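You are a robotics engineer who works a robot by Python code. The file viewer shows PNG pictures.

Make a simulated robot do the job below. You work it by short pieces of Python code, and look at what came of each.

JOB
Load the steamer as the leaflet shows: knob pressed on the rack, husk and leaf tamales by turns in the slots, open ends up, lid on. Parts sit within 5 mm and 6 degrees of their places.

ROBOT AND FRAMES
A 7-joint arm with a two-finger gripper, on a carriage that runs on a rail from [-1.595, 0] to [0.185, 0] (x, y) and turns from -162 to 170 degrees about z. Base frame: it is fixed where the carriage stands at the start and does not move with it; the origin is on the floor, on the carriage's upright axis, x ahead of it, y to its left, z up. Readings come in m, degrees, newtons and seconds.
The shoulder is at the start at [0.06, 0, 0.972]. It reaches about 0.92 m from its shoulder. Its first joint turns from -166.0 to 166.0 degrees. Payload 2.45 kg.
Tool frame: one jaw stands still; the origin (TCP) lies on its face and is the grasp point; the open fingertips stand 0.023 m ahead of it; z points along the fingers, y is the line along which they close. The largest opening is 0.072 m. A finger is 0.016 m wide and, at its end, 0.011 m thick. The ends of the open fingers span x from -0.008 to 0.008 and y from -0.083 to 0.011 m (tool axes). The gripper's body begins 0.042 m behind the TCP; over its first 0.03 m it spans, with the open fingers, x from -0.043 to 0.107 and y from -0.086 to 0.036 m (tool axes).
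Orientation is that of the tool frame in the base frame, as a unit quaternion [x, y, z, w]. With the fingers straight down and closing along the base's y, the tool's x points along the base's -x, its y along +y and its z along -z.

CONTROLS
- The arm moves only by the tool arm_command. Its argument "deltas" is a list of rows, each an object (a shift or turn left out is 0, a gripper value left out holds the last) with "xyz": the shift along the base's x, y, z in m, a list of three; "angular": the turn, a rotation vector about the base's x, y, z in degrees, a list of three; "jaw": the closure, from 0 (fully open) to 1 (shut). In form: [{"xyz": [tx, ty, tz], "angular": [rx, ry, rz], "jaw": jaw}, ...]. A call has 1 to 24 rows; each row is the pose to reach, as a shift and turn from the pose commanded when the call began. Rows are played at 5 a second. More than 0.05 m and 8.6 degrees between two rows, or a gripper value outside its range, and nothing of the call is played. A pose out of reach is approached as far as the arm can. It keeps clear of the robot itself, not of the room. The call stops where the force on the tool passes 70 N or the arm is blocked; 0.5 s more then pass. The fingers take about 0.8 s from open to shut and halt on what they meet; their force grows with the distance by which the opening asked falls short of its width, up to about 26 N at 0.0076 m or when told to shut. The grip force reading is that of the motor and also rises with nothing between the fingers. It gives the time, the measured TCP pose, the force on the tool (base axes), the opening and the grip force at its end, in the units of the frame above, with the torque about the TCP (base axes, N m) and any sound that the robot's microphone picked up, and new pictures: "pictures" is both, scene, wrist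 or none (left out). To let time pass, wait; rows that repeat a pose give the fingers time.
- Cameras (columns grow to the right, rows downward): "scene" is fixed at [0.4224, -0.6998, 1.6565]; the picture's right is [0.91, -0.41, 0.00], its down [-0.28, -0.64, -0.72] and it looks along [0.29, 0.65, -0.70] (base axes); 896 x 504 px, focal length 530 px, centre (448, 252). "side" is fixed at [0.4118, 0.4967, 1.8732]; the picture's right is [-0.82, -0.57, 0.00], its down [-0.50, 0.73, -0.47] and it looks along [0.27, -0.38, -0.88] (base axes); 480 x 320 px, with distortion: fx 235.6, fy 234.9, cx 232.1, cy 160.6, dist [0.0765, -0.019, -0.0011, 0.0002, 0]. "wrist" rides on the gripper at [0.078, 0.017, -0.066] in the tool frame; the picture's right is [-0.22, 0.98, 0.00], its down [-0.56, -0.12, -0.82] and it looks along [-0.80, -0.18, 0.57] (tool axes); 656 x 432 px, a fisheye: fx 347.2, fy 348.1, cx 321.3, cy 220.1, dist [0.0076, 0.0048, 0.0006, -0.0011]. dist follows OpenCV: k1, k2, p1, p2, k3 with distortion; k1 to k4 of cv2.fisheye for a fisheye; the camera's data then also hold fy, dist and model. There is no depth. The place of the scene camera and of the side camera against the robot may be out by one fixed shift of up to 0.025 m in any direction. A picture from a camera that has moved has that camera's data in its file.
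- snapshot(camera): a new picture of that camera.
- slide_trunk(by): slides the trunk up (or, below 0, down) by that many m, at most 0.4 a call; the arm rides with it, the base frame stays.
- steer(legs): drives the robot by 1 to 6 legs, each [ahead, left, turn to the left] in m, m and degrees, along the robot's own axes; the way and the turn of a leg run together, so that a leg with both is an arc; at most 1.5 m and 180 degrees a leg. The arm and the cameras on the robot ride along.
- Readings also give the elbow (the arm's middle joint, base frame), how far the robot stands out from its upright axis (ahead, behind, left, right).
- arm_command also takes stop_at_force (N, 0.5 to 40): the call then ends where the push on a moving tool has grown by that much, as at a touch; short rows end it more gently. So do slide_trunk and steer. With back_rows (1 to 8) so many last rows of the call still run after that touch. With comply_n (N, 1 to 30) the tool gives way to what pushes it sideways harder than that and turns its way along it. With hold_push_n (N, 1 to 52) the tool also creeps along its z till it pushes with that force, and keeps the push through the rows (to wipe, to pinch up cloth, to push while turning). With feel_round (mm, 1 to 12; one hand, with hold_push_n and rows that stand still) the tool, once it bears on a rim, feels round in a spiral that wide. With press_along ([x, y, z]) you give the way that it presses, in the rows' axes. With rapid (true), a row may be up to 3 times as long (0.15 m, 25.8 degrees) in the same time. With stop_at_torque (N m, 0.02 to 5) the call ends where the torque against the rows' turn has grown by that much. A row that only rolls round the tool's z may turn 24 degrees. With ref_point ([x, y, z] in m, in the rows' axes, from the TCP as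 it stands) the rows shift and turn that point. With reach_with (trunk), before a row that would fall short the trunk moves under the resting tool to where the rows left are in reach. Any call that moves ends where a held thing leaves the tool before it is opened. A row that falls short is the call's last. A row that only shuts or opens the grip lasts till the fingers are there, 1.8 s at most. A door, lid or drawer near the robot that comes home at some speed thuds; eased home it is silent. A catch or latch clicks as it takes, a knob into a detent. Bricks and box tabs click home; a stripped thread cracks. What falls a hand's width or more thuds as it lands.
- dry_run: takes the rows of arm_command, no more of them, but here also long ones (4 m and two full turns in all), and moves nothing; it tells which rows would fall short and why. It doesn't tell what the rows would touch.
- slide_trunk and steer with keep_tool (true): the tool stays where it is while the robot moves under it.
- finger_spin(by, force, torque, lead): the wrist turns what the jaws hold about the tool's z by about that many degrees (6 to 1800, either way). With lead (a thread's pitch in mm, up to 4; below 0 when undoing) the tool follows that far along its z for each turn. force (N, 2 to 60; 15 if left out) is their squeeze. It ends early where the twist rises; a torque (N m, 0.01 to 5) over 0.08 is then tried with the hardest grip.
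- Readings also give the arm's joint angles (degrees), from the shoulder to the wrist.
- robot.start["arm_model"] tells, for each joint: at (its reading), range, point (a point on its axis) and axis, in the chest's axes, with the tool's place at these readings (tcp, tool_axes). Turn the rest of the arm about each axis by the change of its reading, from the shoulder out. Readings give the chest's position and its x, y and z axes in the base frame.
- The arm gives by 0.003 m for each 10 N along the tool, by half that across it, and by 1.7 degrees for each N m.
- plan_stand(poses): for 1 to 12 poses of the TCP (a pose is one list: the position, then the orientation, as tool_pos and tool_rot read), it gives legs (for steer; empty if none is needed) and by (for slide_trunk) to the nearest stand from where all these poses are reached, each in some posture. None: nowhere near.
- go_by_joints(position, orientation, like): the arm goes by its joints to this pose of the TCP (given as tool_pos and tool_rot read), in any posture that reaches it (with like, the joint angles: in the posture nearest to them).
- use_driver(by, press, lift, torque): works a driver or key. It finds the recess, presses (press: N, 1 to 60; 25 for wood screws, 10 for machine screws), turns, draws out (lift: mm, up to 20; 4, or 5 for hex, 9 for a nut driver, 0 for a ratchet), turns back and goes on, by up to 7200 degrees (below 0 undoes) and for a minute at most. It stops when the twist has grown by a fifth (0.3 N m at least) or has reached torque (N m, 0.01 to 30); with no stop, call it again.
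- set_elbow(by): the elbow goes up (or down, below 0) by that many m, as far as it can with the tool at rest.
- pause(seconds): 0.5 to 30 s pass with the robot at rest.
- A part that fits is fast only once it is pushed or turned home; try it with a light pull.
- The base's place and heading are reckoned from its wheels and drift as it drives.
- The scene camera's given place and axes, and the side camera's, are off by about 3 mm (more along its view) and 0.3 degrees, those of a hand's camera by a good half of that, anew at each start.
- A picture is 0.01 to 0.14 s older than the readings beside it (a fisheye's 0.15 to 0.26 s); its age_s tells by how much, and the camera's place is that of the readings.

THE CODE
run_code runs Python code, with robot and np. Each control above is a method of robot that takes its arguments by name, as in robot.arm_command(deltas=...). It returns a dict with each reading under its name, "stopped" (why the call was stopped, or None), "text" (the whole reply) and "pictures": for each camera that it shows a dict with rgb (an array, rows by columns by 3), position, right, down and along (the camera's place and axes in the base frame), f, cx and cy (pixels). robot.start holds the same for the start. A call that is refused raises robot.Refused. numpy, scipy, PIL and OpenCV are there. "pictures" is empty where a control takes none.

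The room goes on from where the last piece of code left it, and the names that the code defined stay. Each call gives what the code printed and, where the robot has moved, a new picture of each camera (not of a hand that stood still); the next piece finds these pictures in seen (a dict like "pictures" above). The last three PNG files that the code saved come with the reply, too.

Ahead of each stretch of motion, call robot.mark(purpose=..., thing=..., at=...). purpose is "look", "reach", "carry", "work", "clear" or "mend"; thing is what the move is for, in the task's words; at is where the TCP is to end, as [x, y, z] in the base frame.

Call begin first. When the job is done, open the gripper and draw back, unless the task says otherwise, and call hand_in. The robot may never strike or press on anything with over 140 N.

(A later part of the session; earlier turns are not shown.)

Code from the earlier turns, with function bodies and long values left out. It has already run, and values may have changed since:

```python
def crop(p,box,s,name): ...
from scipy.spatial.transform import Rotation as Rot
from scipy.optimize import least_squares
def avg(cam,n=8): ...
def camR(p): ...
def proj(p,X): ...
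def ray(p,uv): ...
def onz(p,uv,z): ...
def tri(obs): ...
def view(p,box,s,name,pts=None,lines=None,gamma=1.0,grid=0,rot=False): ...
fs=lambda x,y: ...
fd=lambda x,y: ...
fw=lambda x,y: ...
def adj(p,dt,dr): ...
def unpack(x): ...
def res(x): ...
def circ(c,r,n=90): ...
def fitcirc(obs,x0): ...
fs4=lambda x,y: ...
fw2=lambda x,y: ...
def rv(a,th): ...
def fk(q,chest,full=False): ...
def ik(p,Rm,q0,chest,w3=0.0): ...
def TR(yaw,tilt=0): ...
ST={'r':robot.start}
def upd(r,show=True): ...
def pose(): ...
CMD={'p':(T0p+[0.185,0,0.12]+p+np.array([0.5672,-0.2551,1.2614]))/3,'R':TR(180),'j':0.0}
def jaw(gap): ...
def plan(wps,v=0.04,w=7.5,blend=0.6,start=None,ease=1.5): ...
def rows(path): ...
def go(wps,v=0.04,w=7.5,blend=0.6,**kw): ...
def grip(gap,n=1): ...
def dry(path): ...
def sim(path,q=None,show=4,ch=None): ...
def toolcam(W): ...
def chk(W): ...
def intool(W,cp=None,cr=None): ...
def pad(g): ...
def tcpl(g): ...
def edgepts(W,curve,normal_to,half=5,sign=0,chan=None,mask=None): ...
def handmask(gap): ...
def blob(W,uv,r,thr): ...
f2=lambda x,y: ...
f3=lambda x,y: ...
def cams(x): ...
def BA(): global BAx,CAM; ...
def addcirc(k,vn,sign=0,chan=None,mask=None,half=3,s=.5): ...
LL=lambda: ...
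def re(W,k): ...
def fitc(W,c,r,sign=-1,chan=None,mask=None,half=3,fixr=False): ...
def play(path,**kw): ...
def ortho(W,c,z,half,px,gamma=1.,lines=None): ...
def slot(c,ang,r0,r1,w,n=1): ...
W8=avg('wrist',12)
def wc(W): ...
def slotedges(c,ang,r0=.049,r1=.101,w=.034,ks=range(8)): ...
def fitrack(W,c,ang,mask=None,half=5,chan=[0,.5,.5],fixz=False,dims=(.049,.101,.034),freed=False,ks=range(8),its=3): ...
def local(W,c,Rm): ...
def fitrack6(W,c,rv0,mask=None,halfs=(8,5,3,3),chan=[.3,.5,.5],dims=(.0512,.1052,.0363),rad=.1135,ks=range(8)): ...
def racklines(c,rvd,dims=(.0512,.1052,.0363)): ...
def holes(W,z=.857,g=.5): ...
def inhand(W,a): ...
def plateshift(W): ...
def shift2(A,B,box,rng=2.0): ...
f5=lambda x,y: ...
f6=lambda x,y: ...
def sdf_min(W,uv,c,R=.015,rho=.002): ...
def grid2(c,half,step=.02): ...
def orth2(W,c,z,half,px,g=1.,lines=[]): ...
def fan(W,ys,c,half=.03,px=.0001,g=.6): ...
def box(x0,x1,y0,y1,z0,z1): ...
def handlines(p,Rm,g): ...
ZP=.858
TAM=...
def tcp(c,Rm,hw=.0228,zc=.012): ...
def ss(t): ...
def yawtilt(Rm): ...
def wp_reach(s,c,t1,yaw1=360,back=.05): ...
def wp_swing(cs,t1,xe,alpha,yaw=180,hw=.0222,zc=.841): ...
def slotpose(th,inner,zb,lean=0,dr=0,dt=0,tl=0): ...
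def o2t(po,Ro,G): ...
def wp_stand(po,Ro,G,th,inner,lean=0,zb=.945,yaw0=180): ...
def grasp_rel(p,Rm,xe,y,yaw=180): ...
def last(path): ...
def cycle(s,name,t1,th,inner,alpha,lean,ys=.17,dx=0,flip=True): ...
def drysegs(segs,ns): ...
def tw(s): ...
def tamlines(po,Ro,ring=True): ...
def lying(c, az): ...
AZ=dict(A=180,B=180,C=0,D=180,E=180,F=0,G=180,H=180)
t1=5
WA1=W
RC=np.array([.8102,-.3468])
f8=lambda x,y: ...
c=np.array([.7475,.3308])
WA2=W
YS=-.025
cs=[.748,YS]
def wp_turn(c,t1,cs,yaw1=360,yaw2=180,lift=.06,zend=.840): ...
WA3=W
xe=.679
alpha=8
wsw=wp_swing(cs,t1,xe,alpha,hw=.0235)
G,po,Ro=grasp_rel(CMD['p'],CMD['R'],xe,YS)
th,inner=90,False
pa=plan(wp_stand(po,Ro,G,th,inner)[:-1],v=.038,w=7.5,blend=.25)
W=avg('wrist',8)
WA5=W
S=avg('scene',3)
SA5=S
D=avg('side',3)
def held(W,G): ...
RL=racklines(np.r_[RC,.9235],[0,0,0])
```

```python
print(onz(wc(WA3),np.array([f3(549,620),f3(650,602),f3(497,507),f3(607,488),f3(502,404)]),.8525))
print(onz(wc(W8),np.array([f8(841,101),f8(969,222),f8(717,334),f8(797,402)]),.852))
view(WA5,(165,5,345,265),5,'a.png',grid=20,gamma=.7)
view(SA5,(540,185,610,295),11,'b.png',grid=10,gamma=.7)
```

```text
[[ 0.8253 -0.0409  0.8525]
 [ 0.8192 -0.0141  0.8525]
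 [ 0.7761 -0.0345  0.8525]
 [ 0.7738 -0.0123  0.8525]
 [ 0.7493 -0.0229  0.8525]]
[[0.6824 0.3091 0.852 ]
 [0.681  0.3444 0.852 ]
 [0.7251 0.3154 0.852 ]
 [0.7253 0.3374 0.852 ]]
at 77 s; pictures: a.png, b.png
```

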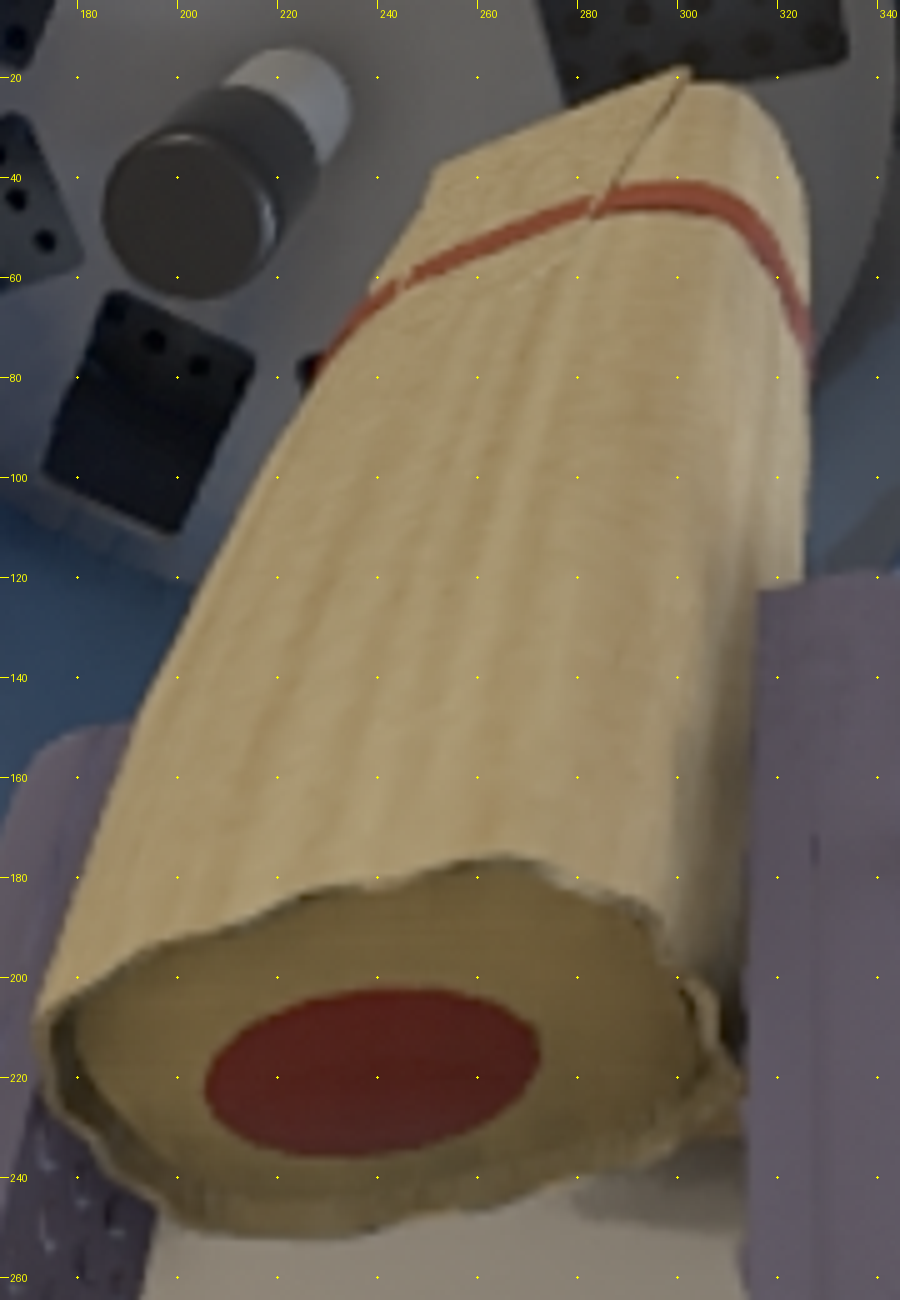

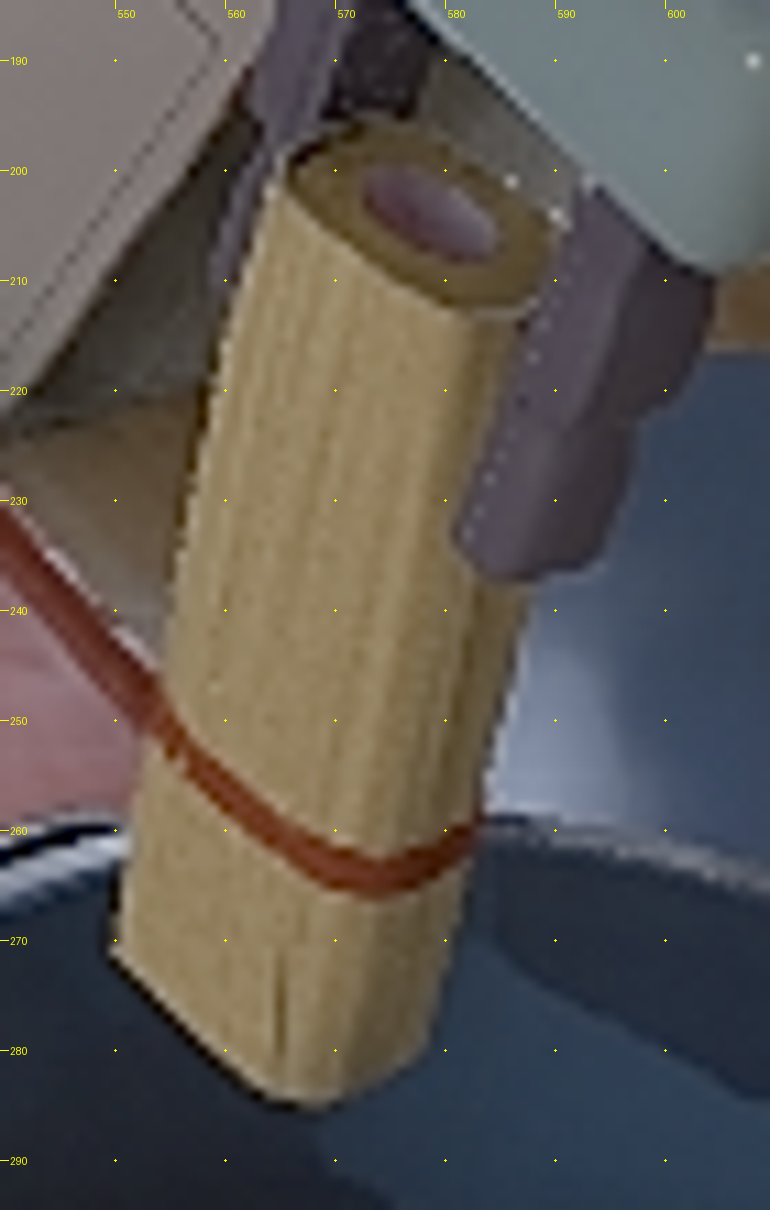

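```python
KP={'f+':[.0148,.0175,-.006],'f-':[.0148,-.0175,-.006],'t+':[.0148,.011,-.0495],'t-':[.0148,-.011,-.0495],'c':[0,0,-.1425]}
def fittam(W,S,G,wo,so,gap):
    tp,tR=toolcam(W); Wc=wc(W)
    def mk(x):
        Q=Rot.from_rotvec(x[3:6]).as_matrix(); pv=np.array([0,-gap/2,.018]); return (pv+Q@(G[0]-pv)+x[:3],Q@G[1])
    def rs(x):
        g=mk(x); f=lambda k:tp+tR@(g[0]+g[1]@np.array(KP[k])); r=[x[:3]/[.002,.0008,.002],x[3:6]/.1,(x[6:8]-[1,.3])/1.]
        for k,uv in wo.items(): r.append((proj(Wc,f(k))-uv)/1.)
        for k,uv in so.items(): r.append((proj(CAM['S'],f(k))+x[6:8]-uv)/.5)
        return np.concatenate(r)
    s=least_squares(rs,np.zeros(8),x_scale=[.001]*3+[.01]*3+[1,1]); g=mk(s.x)
    print('shift',(s.x[:3]*1000).round(1),'rot',np.degrees(s.x[3:6]).round(1),'px',s.x[6:].round(1),'end moved',((g[0]-G[0])*1000).round(1),'res',s.fun[8:].round(1)); return g
fa=lambda x,y:np.array([165+x/5-.5,5+y/5-.5]); fb=lambda x,y:np.array([540+x/11-.5,185+y/11-.5])
wo={'f+':fa(689,66),'f-':fa(438,170),'t+':fa(599,204),'t-':fa(402,283),'c':fa(372,1072)}
so={'f+':fb(110,952),'f-':fb(283,1095),'c':fb(430,215)}
Gw=fittam(WA5,SA5,G,wo,{},.0423); G2=fittam(WA5,SA5,G,wo,so,.0423)
view(wc(WA5),(165,5,345,265),5,'a.png',lines=tamlines(*held(WA5,G2)),gamma=.7)
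view(re(SA5,'S'),(540,185,610,295),11,'b.png',lines=tamlines(*held(WA5,G2))+handlines(*toolcam(WA5),.0423)[:12],gamma=.7)
```

```text
shift [-1.3 -1.6 -0.8] rot [ 2.   0.2 -9.1] px [1.  0.3] end moved [-1.  -3.4 -0.8] res [ 2.1 -0.8 -2.2  1.2  1.3 -1.1 -0.7  0.7  0.3 -0.2]
shift [-0.8 -1.2 -1.4] rot [ 2.1 -0.  -9.3] px [ 2.4 -1.1] end moved [-1.  -3.3 -1.4] res [ 2.1 -0.7 -2.3  1.7  1.3 -1.2 -0.8  0.9  0.3 -0.1 -0.3 -0.6 -0.3  1.  -0.1  0.3]
at 77 s; pictures: a.png, b.png
```

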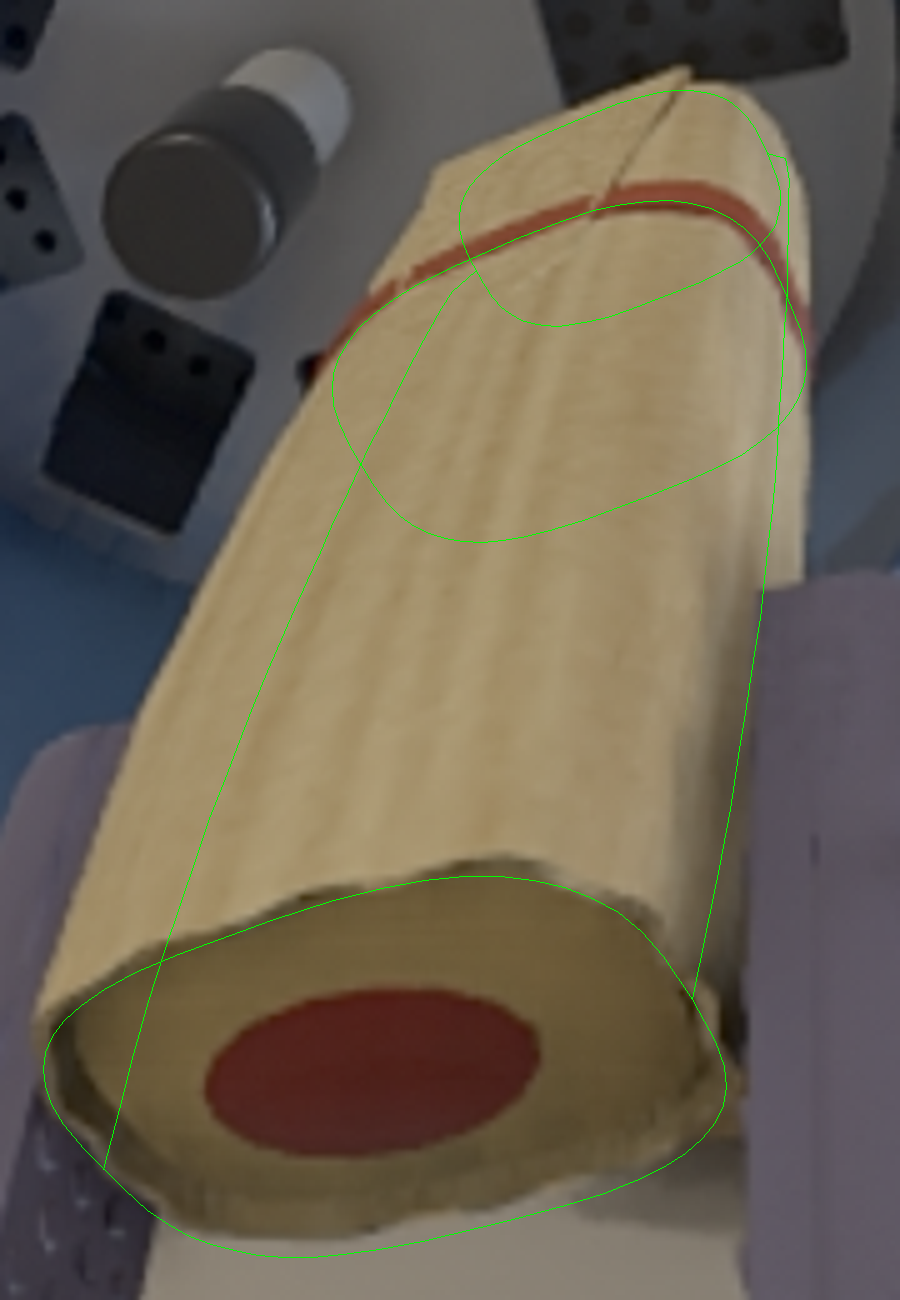

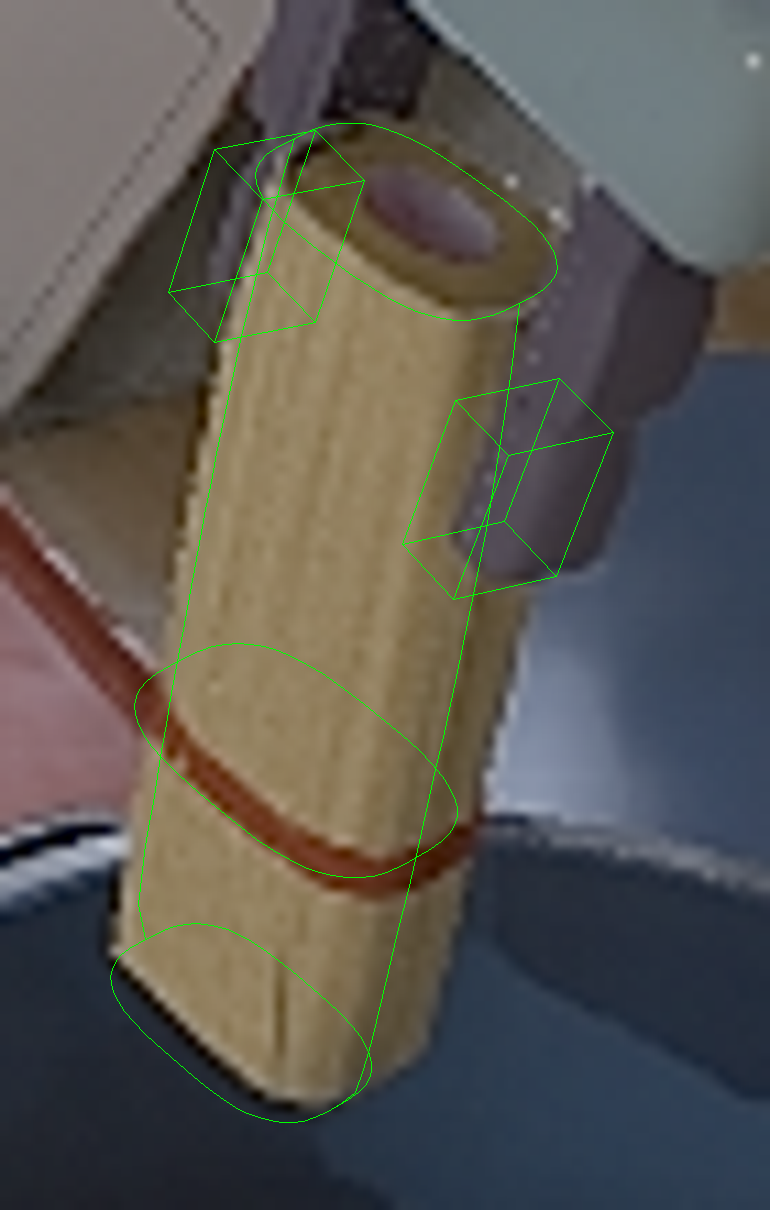

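```python
PC=np.array([.8098,-.3445])
def clear(p,Rm,g):
    z=np.linspace(-.042,.023,27); P=[]
    for sx in(-1,1):
        t=np.where(z>0,.011,.0138); wd=np.where(z>0,.008,.009)
        P.append(np.c_[sx*wd,t,z]); P.append(np.c_[sx*wd,-g-t,z])
    P=np.vstack(P)@Rm.T+p; P=P[P[:,2]<1.022]
    B=np.array([[x,y,-.042] for x in(-.02,.02) for y in(-.078,.024)]+[[-.043,0,-.05],[.09,.02,-.056],[.107,.02,-.07]])@Rm.T+p
    return round((.118-np.linalg.norm(P[:,:2]-PC,axis=1).max())*1000,1) if len(P) else 99, round((B[:,2].min()-1.0216)*1000,1)
pe=o2t(*slotpose(th,inner,ZP),G2); print(clear(*pe,.0423),yawtilt(pe[1]))
go([o2t(*slotpose(th,inner,.99),G2),o2t(*slotpose(th,inner,.932),G2)],v=.028,blend=.2)
W=avg('wrist',10); chk(W); WA6=W; S=avg('scene',3)
tmask=lambda a:handmask(.043)(a) and not(a[0]>245-a[1]*.42-8 and a[0]<335)
ar=fitrack6(wc(W),np.r_[RC,.9235],[0,0,0],tmask,halfs=(4,3,3)); print(ar); h=held(W,G2); print('end',h[0],h[0][:2]-ar[0][:2],h[1][:,2])
view(wc(W),(0,0,656,330),2,'a.png',lines=tamlines(*h)+RL,gamma=.5)
view(re(S,'S'),(490,230,650,390),7,'b.png',gamma=.6)
```

```text
(np.float64(5.7), np.float64(5.0)) (np.float64(170.44522022617957), np.float64(8.074147852519447))
t 78.7 p [ 0.8167 -0.2469  1.0622] z [-0.135  0.037 -0.99 ] x [-0.977  0.161  0.139] F [0.8, -0.2, -1.0] T [0.05, 0.01, 0.01] gap 0.0423 25.9 q [13.1, 51.5, -21.4, 61.0, -12.8, 93.4, -50.8] chest [0.1819, -0.0003, 1.0906]  
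   >> joints allow a turn about the tool's z of: [290.0, -140.0]
   err mm [-1.4  0.3 -0.7] deg [-0.   -0.06  0.06]
cam-derived err [ 1.2  2.7 -0.7] [ 0.12 -0.02  0.06]
(array([ 0.8104, -0.3476,  0.9218]), array([-0.3777,  0.4972, -0.369 ]), 73, np.float64(0.07975404080373324))
end [ 0.8115 -0.2658  0.9313] [0.0011 0.0818] [ 0.0003  0.0021 -1.    ]
at 79 s; pictures: scene, wrist, side, a.png, b.png
```

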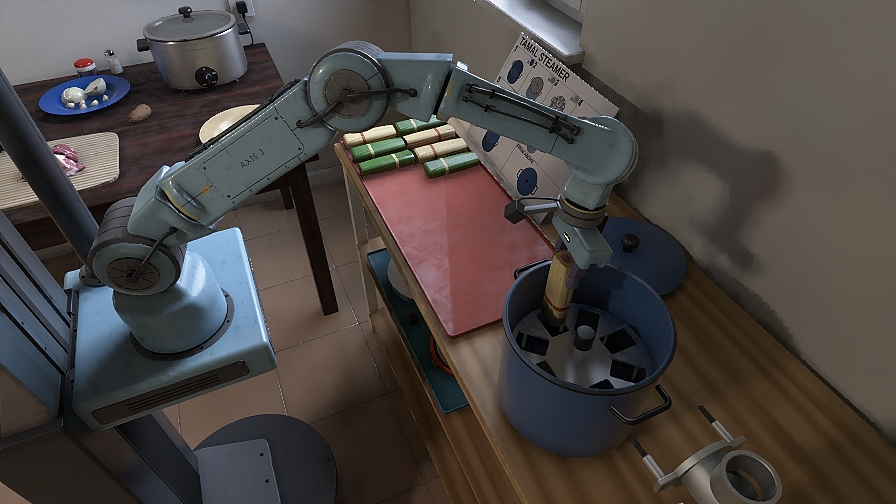

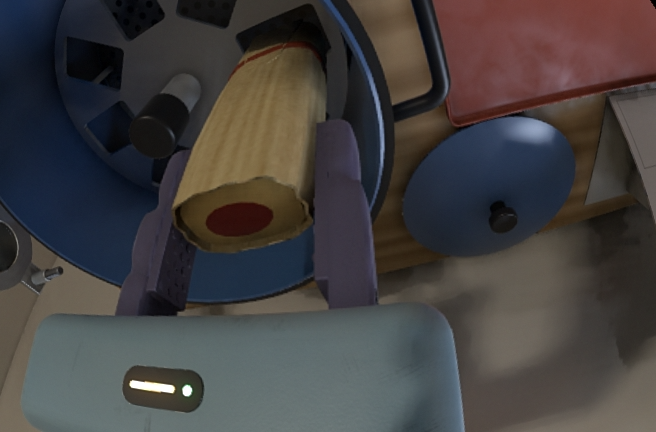

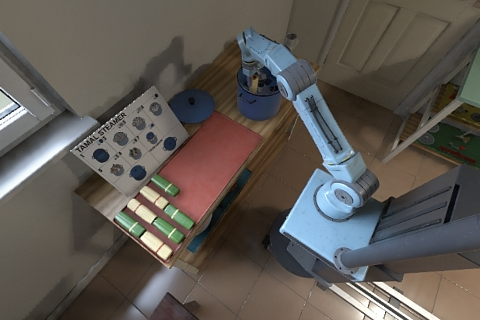

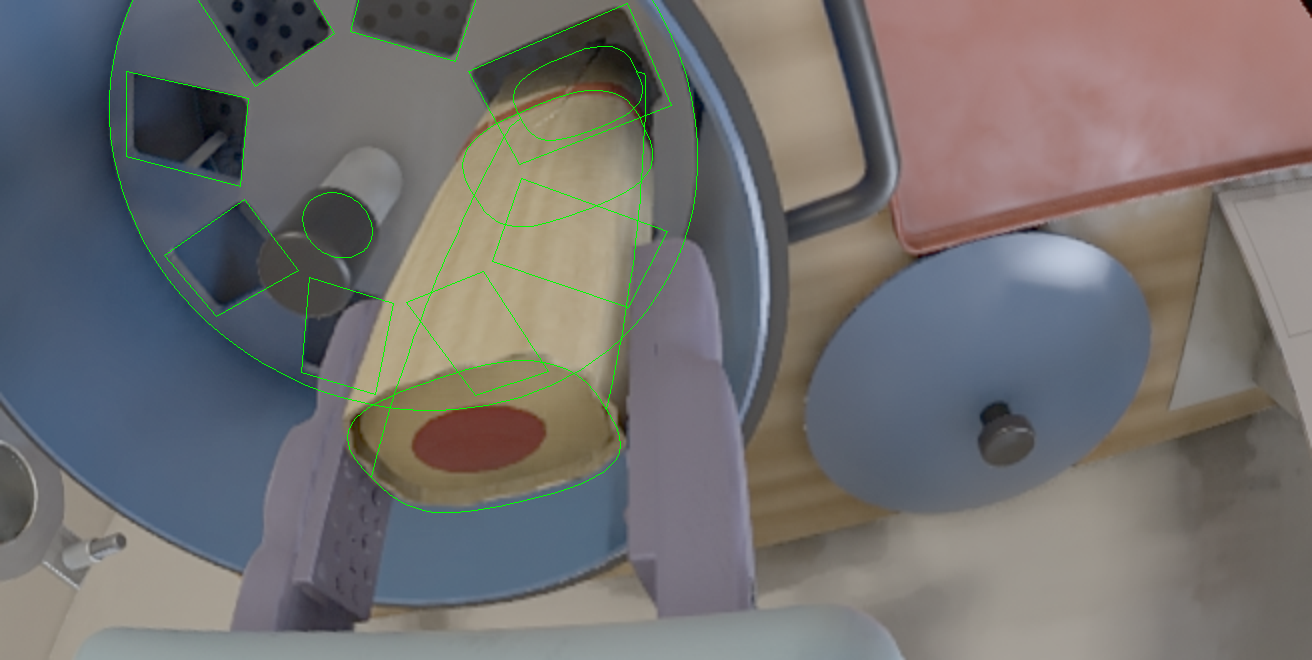

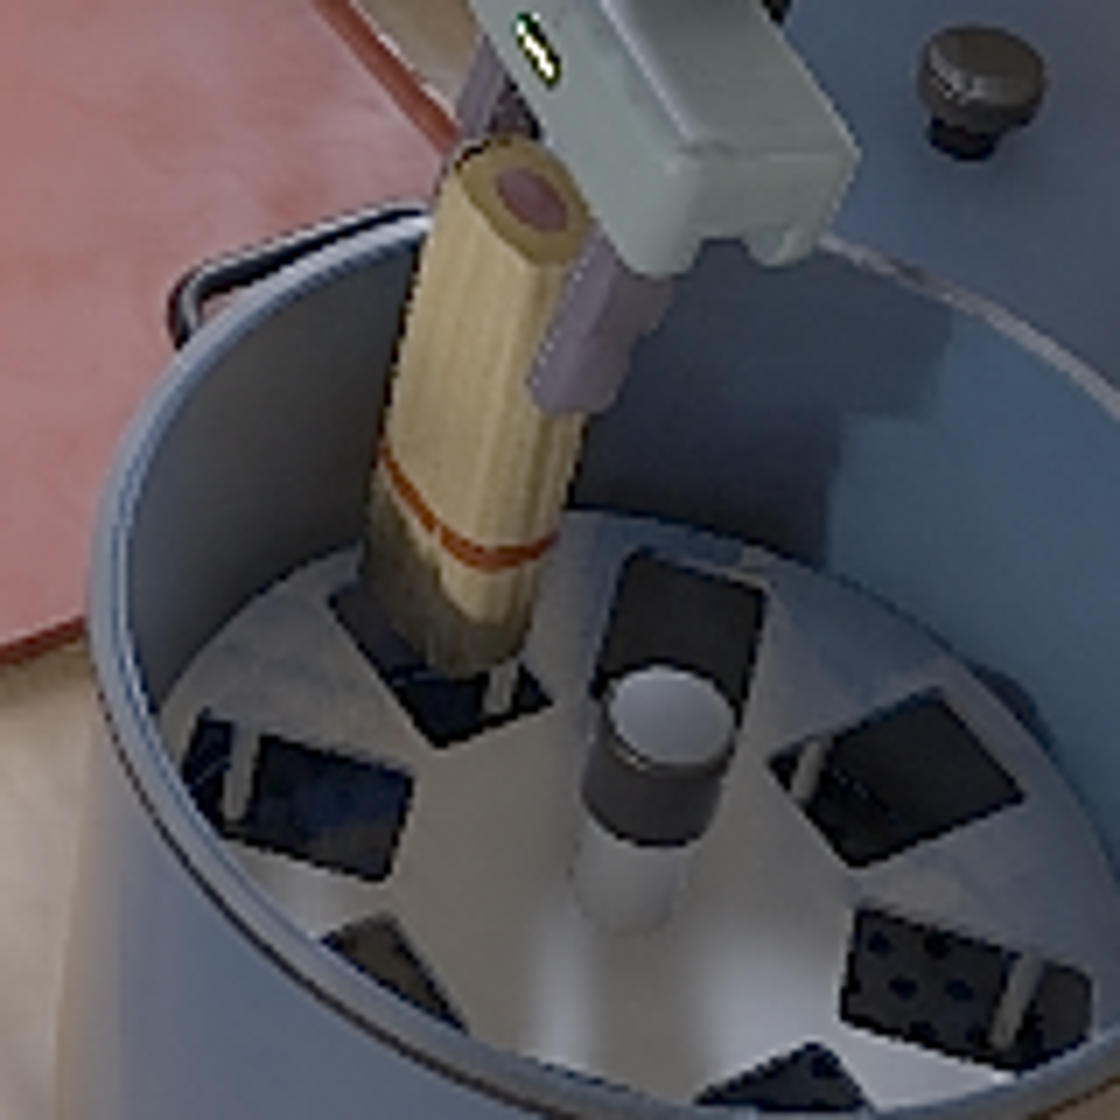

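```python
def insert(th,inner,G,d,lean0=0,lean1=0):
    d=np.r_[d,0]; wp=[]
    for zb,ln in((.9285,lean0),(.90,lean0*.6+lean1*.4),(.868,lean1),(.852,lean1)):
        p,Rm=o2t(*slotpose(th,inner,zb,ln),G); wp.append((p+d,Rm))
    return go(wp,v=.005,blend=.1,stop_at_force=3)
r=insert(th,inner,G2,[-.0008,-.003])
W=avg('wrist',10); chk(W); WA7=W; S=avg('scene',3)
ar=fitrack6(wc(W),np.r_[RC,.9235],[0,0,0],tmask,halfs=(4,3,3)); print(ar); h=held(W,G2); print('end',h[0],h[0][:2]-ar[0][:2],h[1][:,2])
view(wc(W),(0,0,656,330),2,'a.png',lines=tamlines(*h)+RL,gamma=.5)
view(re(S,'S'),(490,230,650,390),7,'b.png',gamma=.6)
```

```text
t 82.8 p [ 0.8167 -0.2508  0.9878] z [-0.135  0.039 -0.99 ] x [-0.977  0.161  0.14 ] F [-0.1, 0.5, -1.3] T [0.04, 0.0, 0.02] gap 0.0423 26.1 q [13.6, 55.8, -20.0, 65.6, -7.6, 82.1, -47.2] chest [0.1819, -0.0003, 1.0905] STOP stopped in row 18: the force on the tool changed by as much as was asked; the commanded pose now lies on the row's line, as far along as the tool got
   >> joints allow a turn about the tool's z of: [290.0, -150.0]
   >> stopped in row 18: the force on the tool changed by as much as was asked; the commanded pose now lies on the row's line, as far along as the tool got
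cam-derived err [0.6 2.4 0.3] [ 0.17 -0.06 -0.03]
(array([ 0.8101, -0.3491,  0.9227]), array([-0.6206,  0.3291, -0.4125]), 53, np.float64(0.09529078491038108))
end [ 0.8102 -0.269   0.8576] [0.0001 0.0801] [ 0.001  0.003 -1.   ]
at 83 s; pictures: scene, wrist, side, a.png, b.png
```

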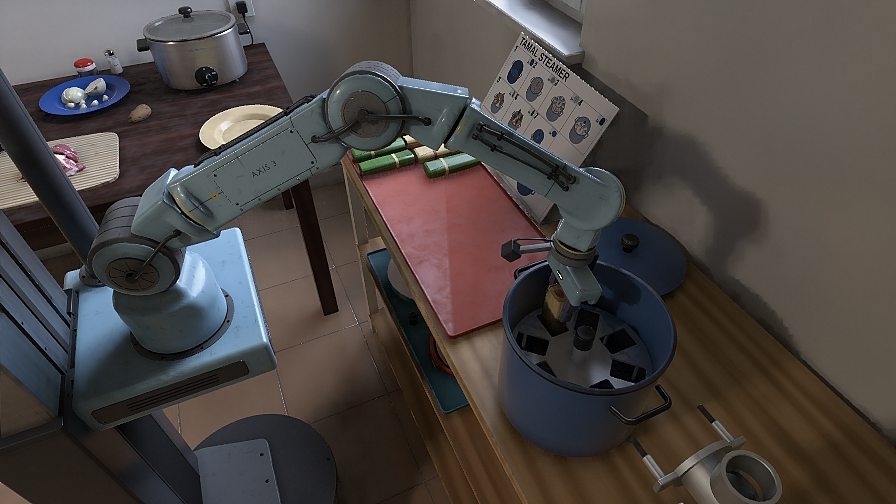

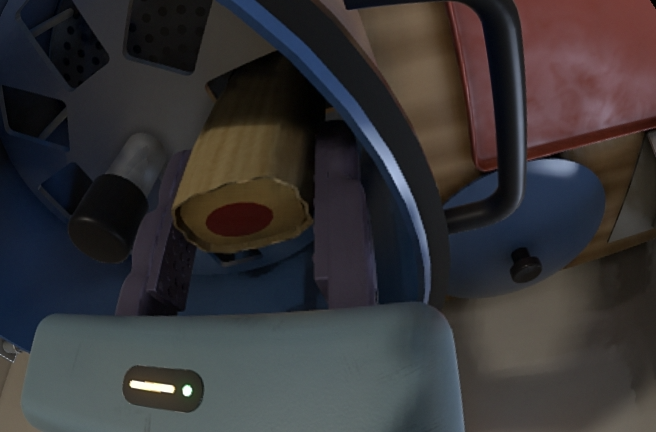

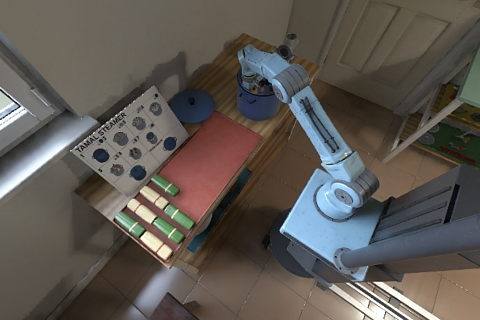

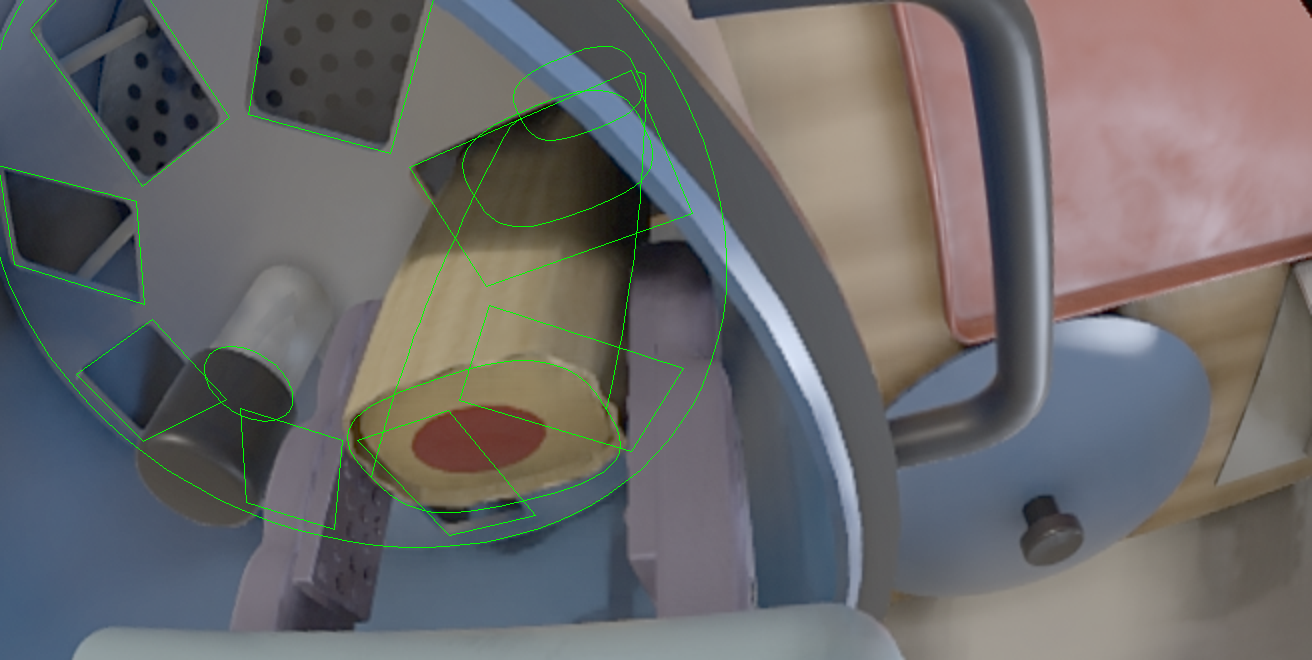

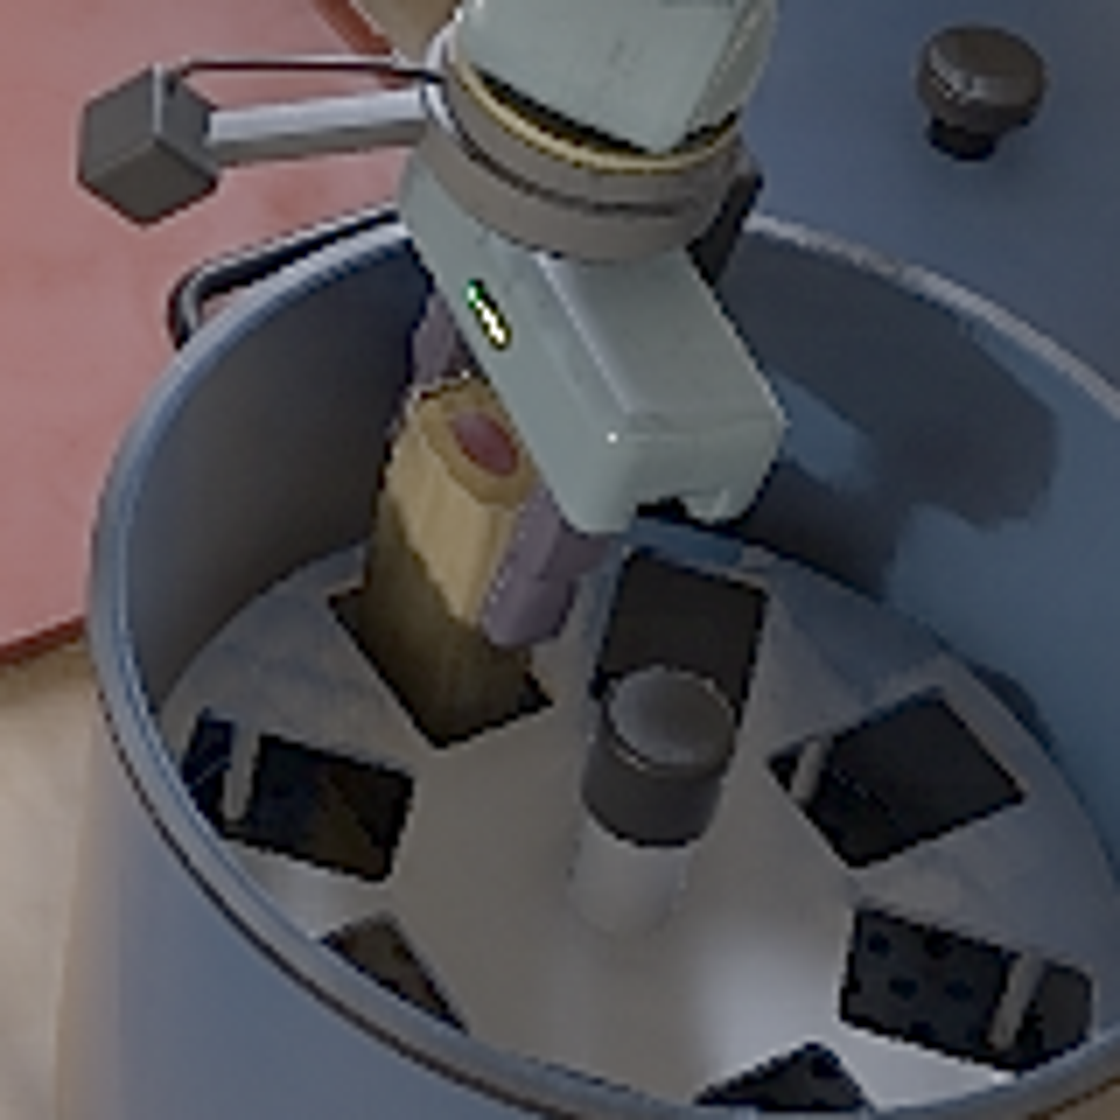

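```python
def release(thing,gap=.052,sh=.002):
    p0=CMD['p'].copy(); Rr=CMD['R']; robot.mark(purpose='clear',thing=thing,at=[float(a) for a in p0+[0,0,.062]])
    play([(p0+[0,0,-.0004],Rr,jaw(gap))])
    go([(p0+Rr[:,1]*sh+[0,0,.004],),(p0+Rr[:,1]*sh+[0,0,.062],)],v=.028,blend=.08)
    W=avg('wrist',10); chk(W); return W
def pre_view(ks):
    W=avg('wrist',8); chk(W); S=avg('scene',3)
    TLs=sum([tamlines(*lying(TAM[k],AZ[k])) for k in ks],[])
    view(wc(W),(0,0,656,330),2,'a.png',lines=TLs)
    view(re(S,'S'),(325,80,495,220),7,'b.png',lines=TLs+handlines(*toolcam(W),.056)[:12]); return W,S
WA8=release('husk tamal')
view(wc(WA8),(0,0,656,330),2,'c.png',lines=tamlines(*slotpose(90,False,ZP))+RL,gamma=.5)
TAM['D']=(.894,.401); c=np.array(TAM['D']); t1=25
robot.mark(purpose='reach',thing='husk tamal',at=[float(a) for a in tcp([*c,.84],TR(0,t1))])
pa=plan(wp_reach(CMD,c,t1,back=.04),w=8.5,ease=1.2); print(len(pa)); play(pa)
WD1,S=pre_view('D')
```

```text
t 83.6 p [ 0.8166 -0.2502  0.9868] z [-0.135  0.039 -0.99 ] x [-0.977  0.161  0.14 ] F [0.1, 0.2, 0.1] T [0.0, -0.01, -0.01] gap 0.0517 0.0 q [13.6, 55.9, -19.9, 65.6, -7.5, 82.0, -47.2] chest [0.1818, -0.0003, 1.0906]  
   >> joints allow a turn about the tool's z of: [290.0, -150.0]
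   err mm [-0.7  0.  -1.1] deg [ 0.11 -0.07  0.06]
t 84.8 p [ 0.8162 -0.2495  1.051 ] z [-0.135  0.037 -0.99 ] x [-0.977  0.161  0.139] F [0.0, -0.7, 0.3] T [0.0, 0.04, 0.06] gap 0.0517 0.1 q [13.6, 51.9, -20.4, 62.0, -12.5, 91.3, -49.8] chest [0.1818, -0.0003, 1.0906]  
   >> joints allow a turn about the tool's z of: [290.0, -140.0]
   err mm [-1.4 -1.2  0.7] deg [-0.   -0.06  0.06]
cam-derived err [0.1 1.2 1. ] [ 0.04  0.06 -0.08]
24
t 90.1 p [0.8836 0.3739 0.8925] z [ 0.42  -0.004 -0.908] x [0.908 0.001 0.42 ] F [-0.2, 0.1, 0.8] T [0.0, 0.01, -0.02] gap 0.0555 0.1 q [-27.5, 68.3, 14.1, 57.1, -54.0, 46.8, -132.8] chest [0.1818, -0.0002, 1.0908]  
   >> joints allow a turn about the tool's z of: [360.0, -40.0]
   err mm [-0.3  0.1 -1.3] deg [-0.22  0.18 -0.05]
cam-derived err [ 1.   0.8 -0.7] [-0.15  0.09 -0.1 ]
at 90 s; pictures: scene, wrist, side, c.png, a.png, b.png
```

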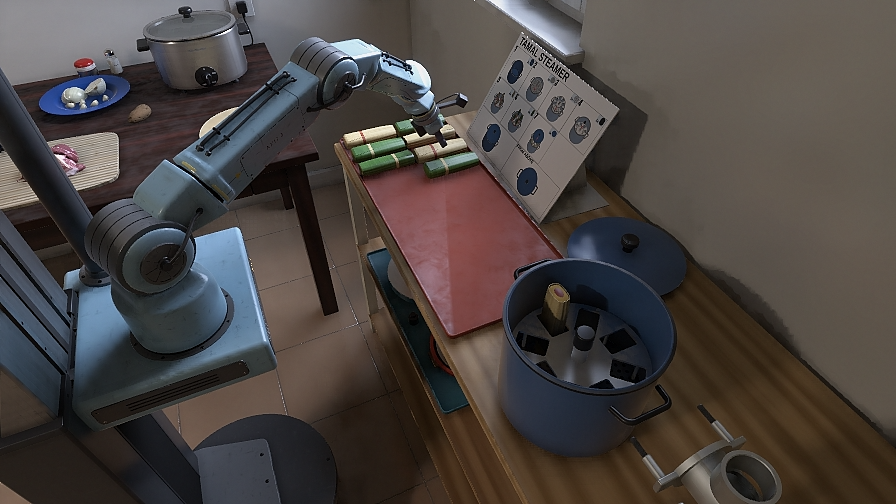

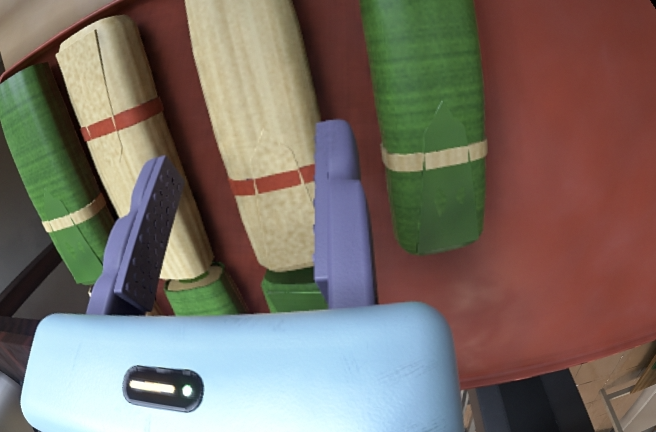

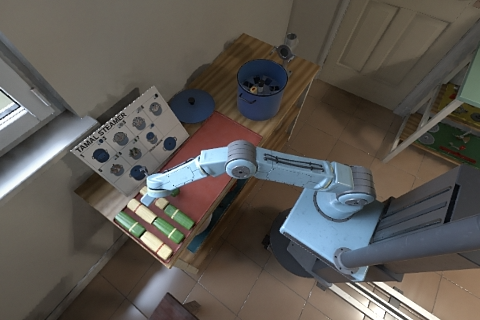

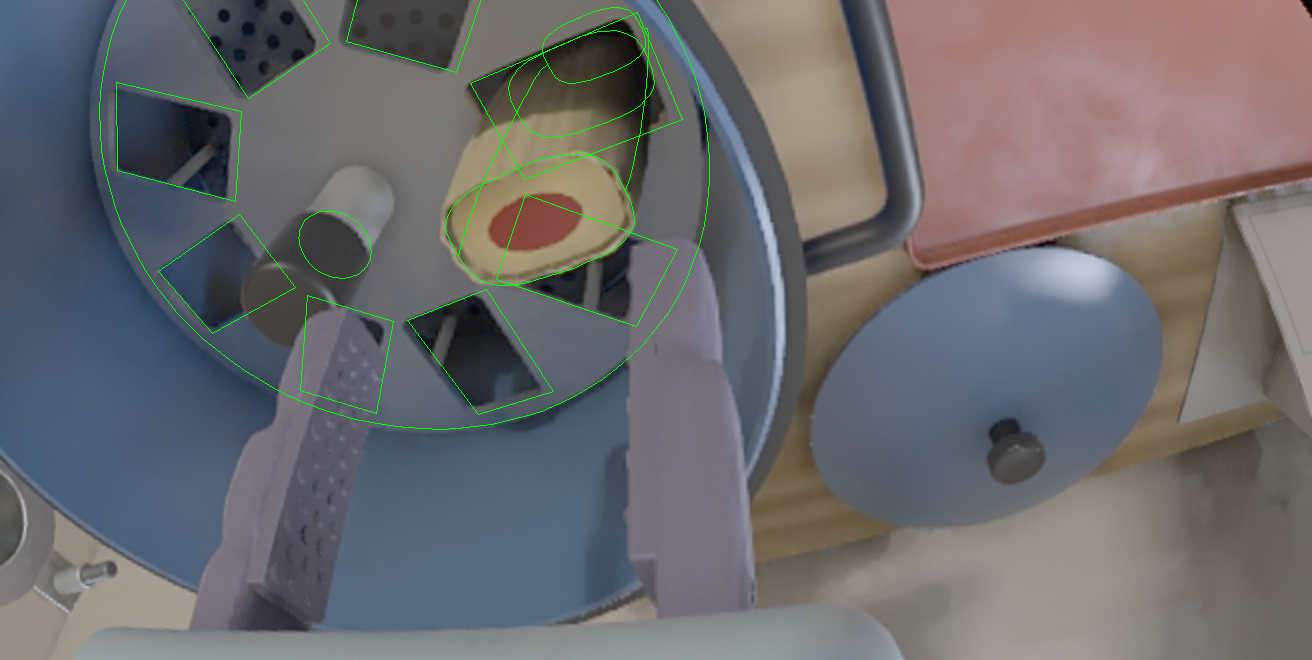

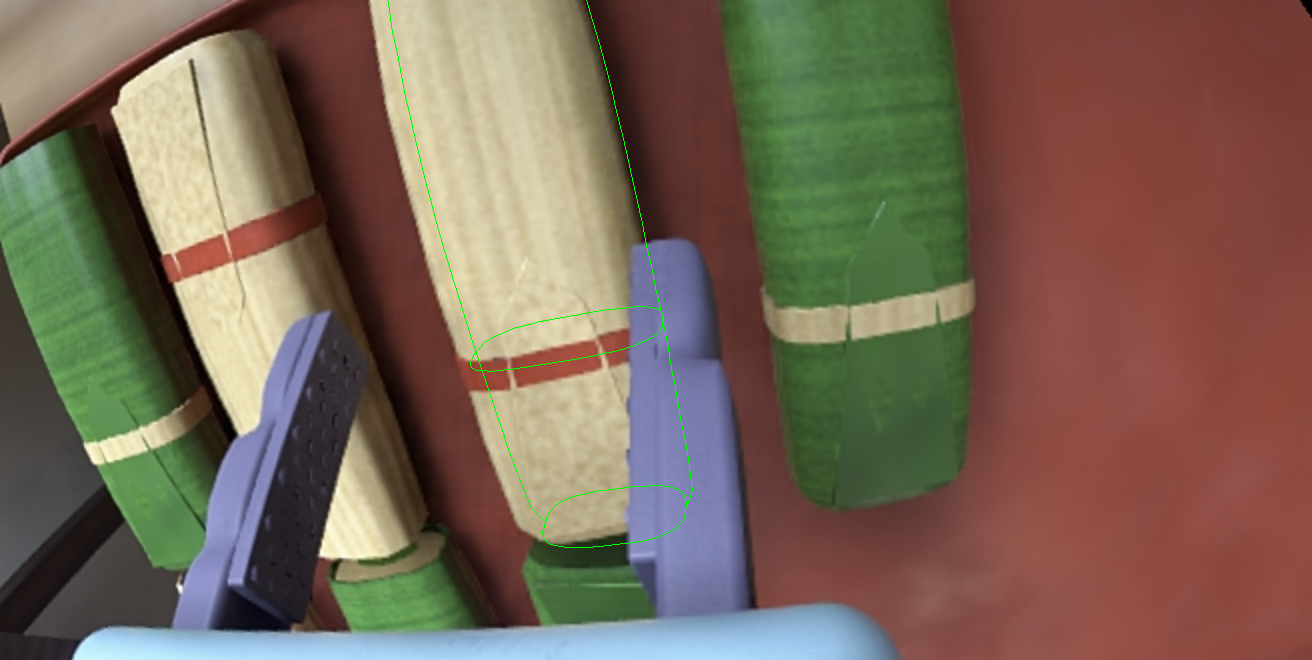

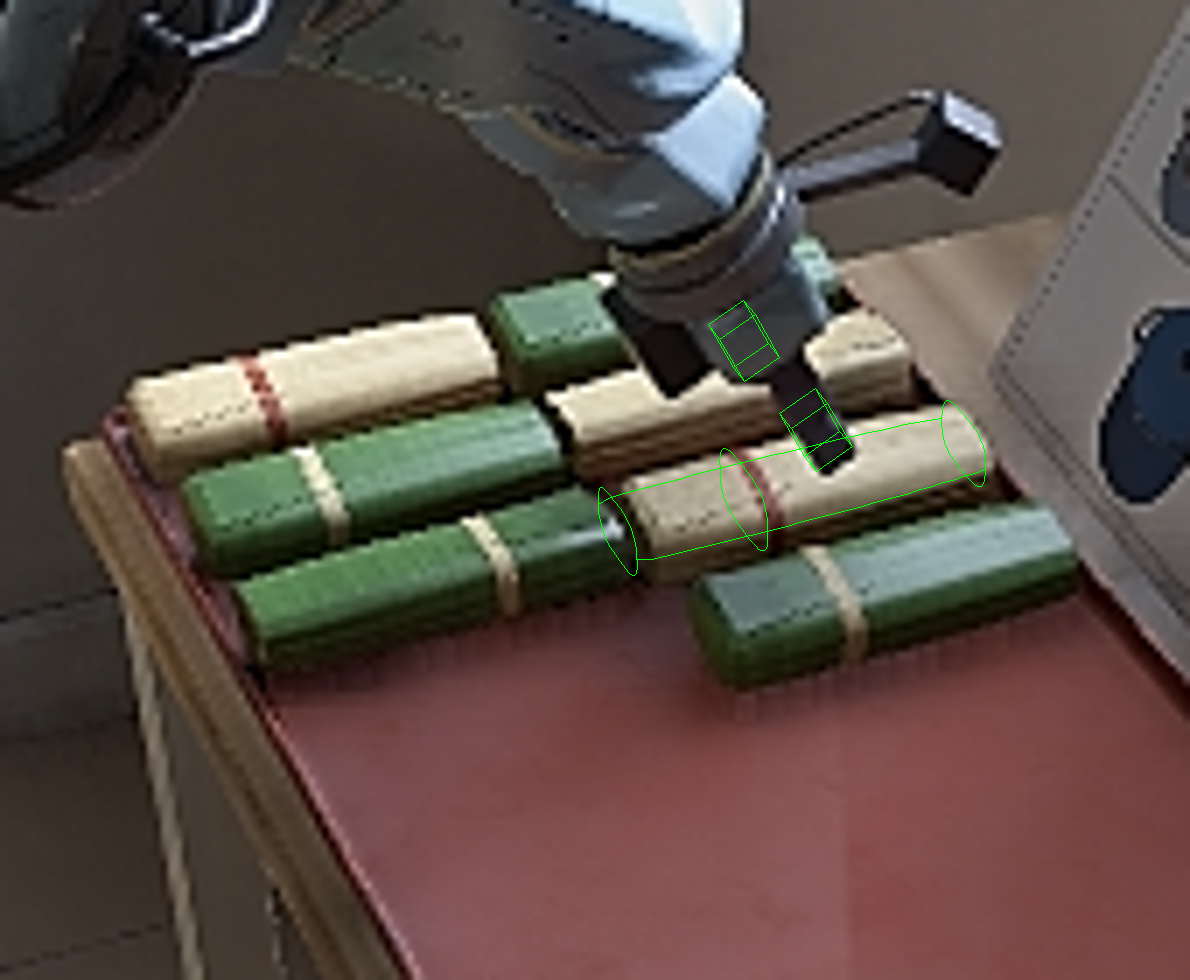

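```python
def tie(W,a,b,z=.8525):
    Q=onz(wc(W),np.array([f3(*a),f3(*b)]),z); print('tie',Q.mean(0),'w',np.linalg.norm(Q[0]-Q[1]).round(4)); return Q.mean(0)[:2]
tie(WA1,(513,303),(597,280)); tie(WA3,(497,507),(607,488))
tD=tie(WD1,(511,373),(603,351)); tB=tie(WD1,(849,322),(938,305)); tF=tie(WD1,(177,266),(229,248))
TAM['B']=(tB[0]+.0225,tB[1]); TAM['F']=(tF[0]-.0225,tF[1])
def pick(c,t1):
    Rp=TR(0,t1)
    go([(tcp([*c,.862],Rp,.0272),),(tcp([*c,.843],Rp,.026),),(tcp([*c,.840],Rp,.0233),)],v=.02,blend=.25)
    assert np.linalg.norm(ST['r']['wrist_force'])<3
    grip(0); assert .043<ST['r']['finger_gap']<.048
    W=avg('wrist',6); chk(W); return W
c=tD+[.0225,0]+[0,.0005]; print(c); assert np.linalg.norm(c-TAM['D'])<.004
WD2=pick(c,t1)
view(wc(WD2),(0,0,656,330),2,'a.png',lines=tamlines(*lying(c,180)))
```

```text
tie [0.7259 0.3281 0.8525] w 0.0211
tie [ 0.7749 -0.0234  0.8525] w 0.0223
tie [0.8736 0.4002 0.8525] w 0.0212
tie [0.8739 0.3288 0.8525] w 0.0192
tie [0.9171 0.4804 0.8525] w 0.0186
[0.8961 0.4007]
t 91.3 p [0.8907 0.378  0.8505] z [ 0.422 -0.003 -0.907] x [ 0.907 -0.003  0.422] F [0.0, 0.5, 0.5] T [0.01, 0.0, 0.04] gap 0.0555 0.1 q [-28.1, 73.9, 13.7, 52.1, -54.1, 45.7, -132.5] chest [0.1818, -0.0003, 1.0908]  
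   >> joints allow a turn about the tool's z of: [360.0, -40.0]
   err mm [-0.4  0.6 -0.4] deg [-0.06  0.04 -0.25]
t 92.3 p [0.8907 0.3782 0.8505] z [ 0.422 -0.003 -0.907] x [ 0.907 -0.003  0.422] F [0.3, 0.4, 0.4] T [0.02, 0.01, 0.03] gap 0.0452 25.4 q [-28.1, 73.9, 13.7, 52.2, -54.1, 45.7, -132.4] chest [0.1818, -0.0003, 1.0908]  
   >> mean force: [-0.32, 0.04, -0.1]
   >> joints allow a turn about the tool's z of: [360.0, -40.0]
   err mm [-0.4  0.8 -0.4] deg [-0.06  0.04 -0.25]
cam-derived err [ 0.8  1.  -0.6] [-0.04  0.03 -0.25]
at 92 s; pictures: scene, wrist, side, a.png
```

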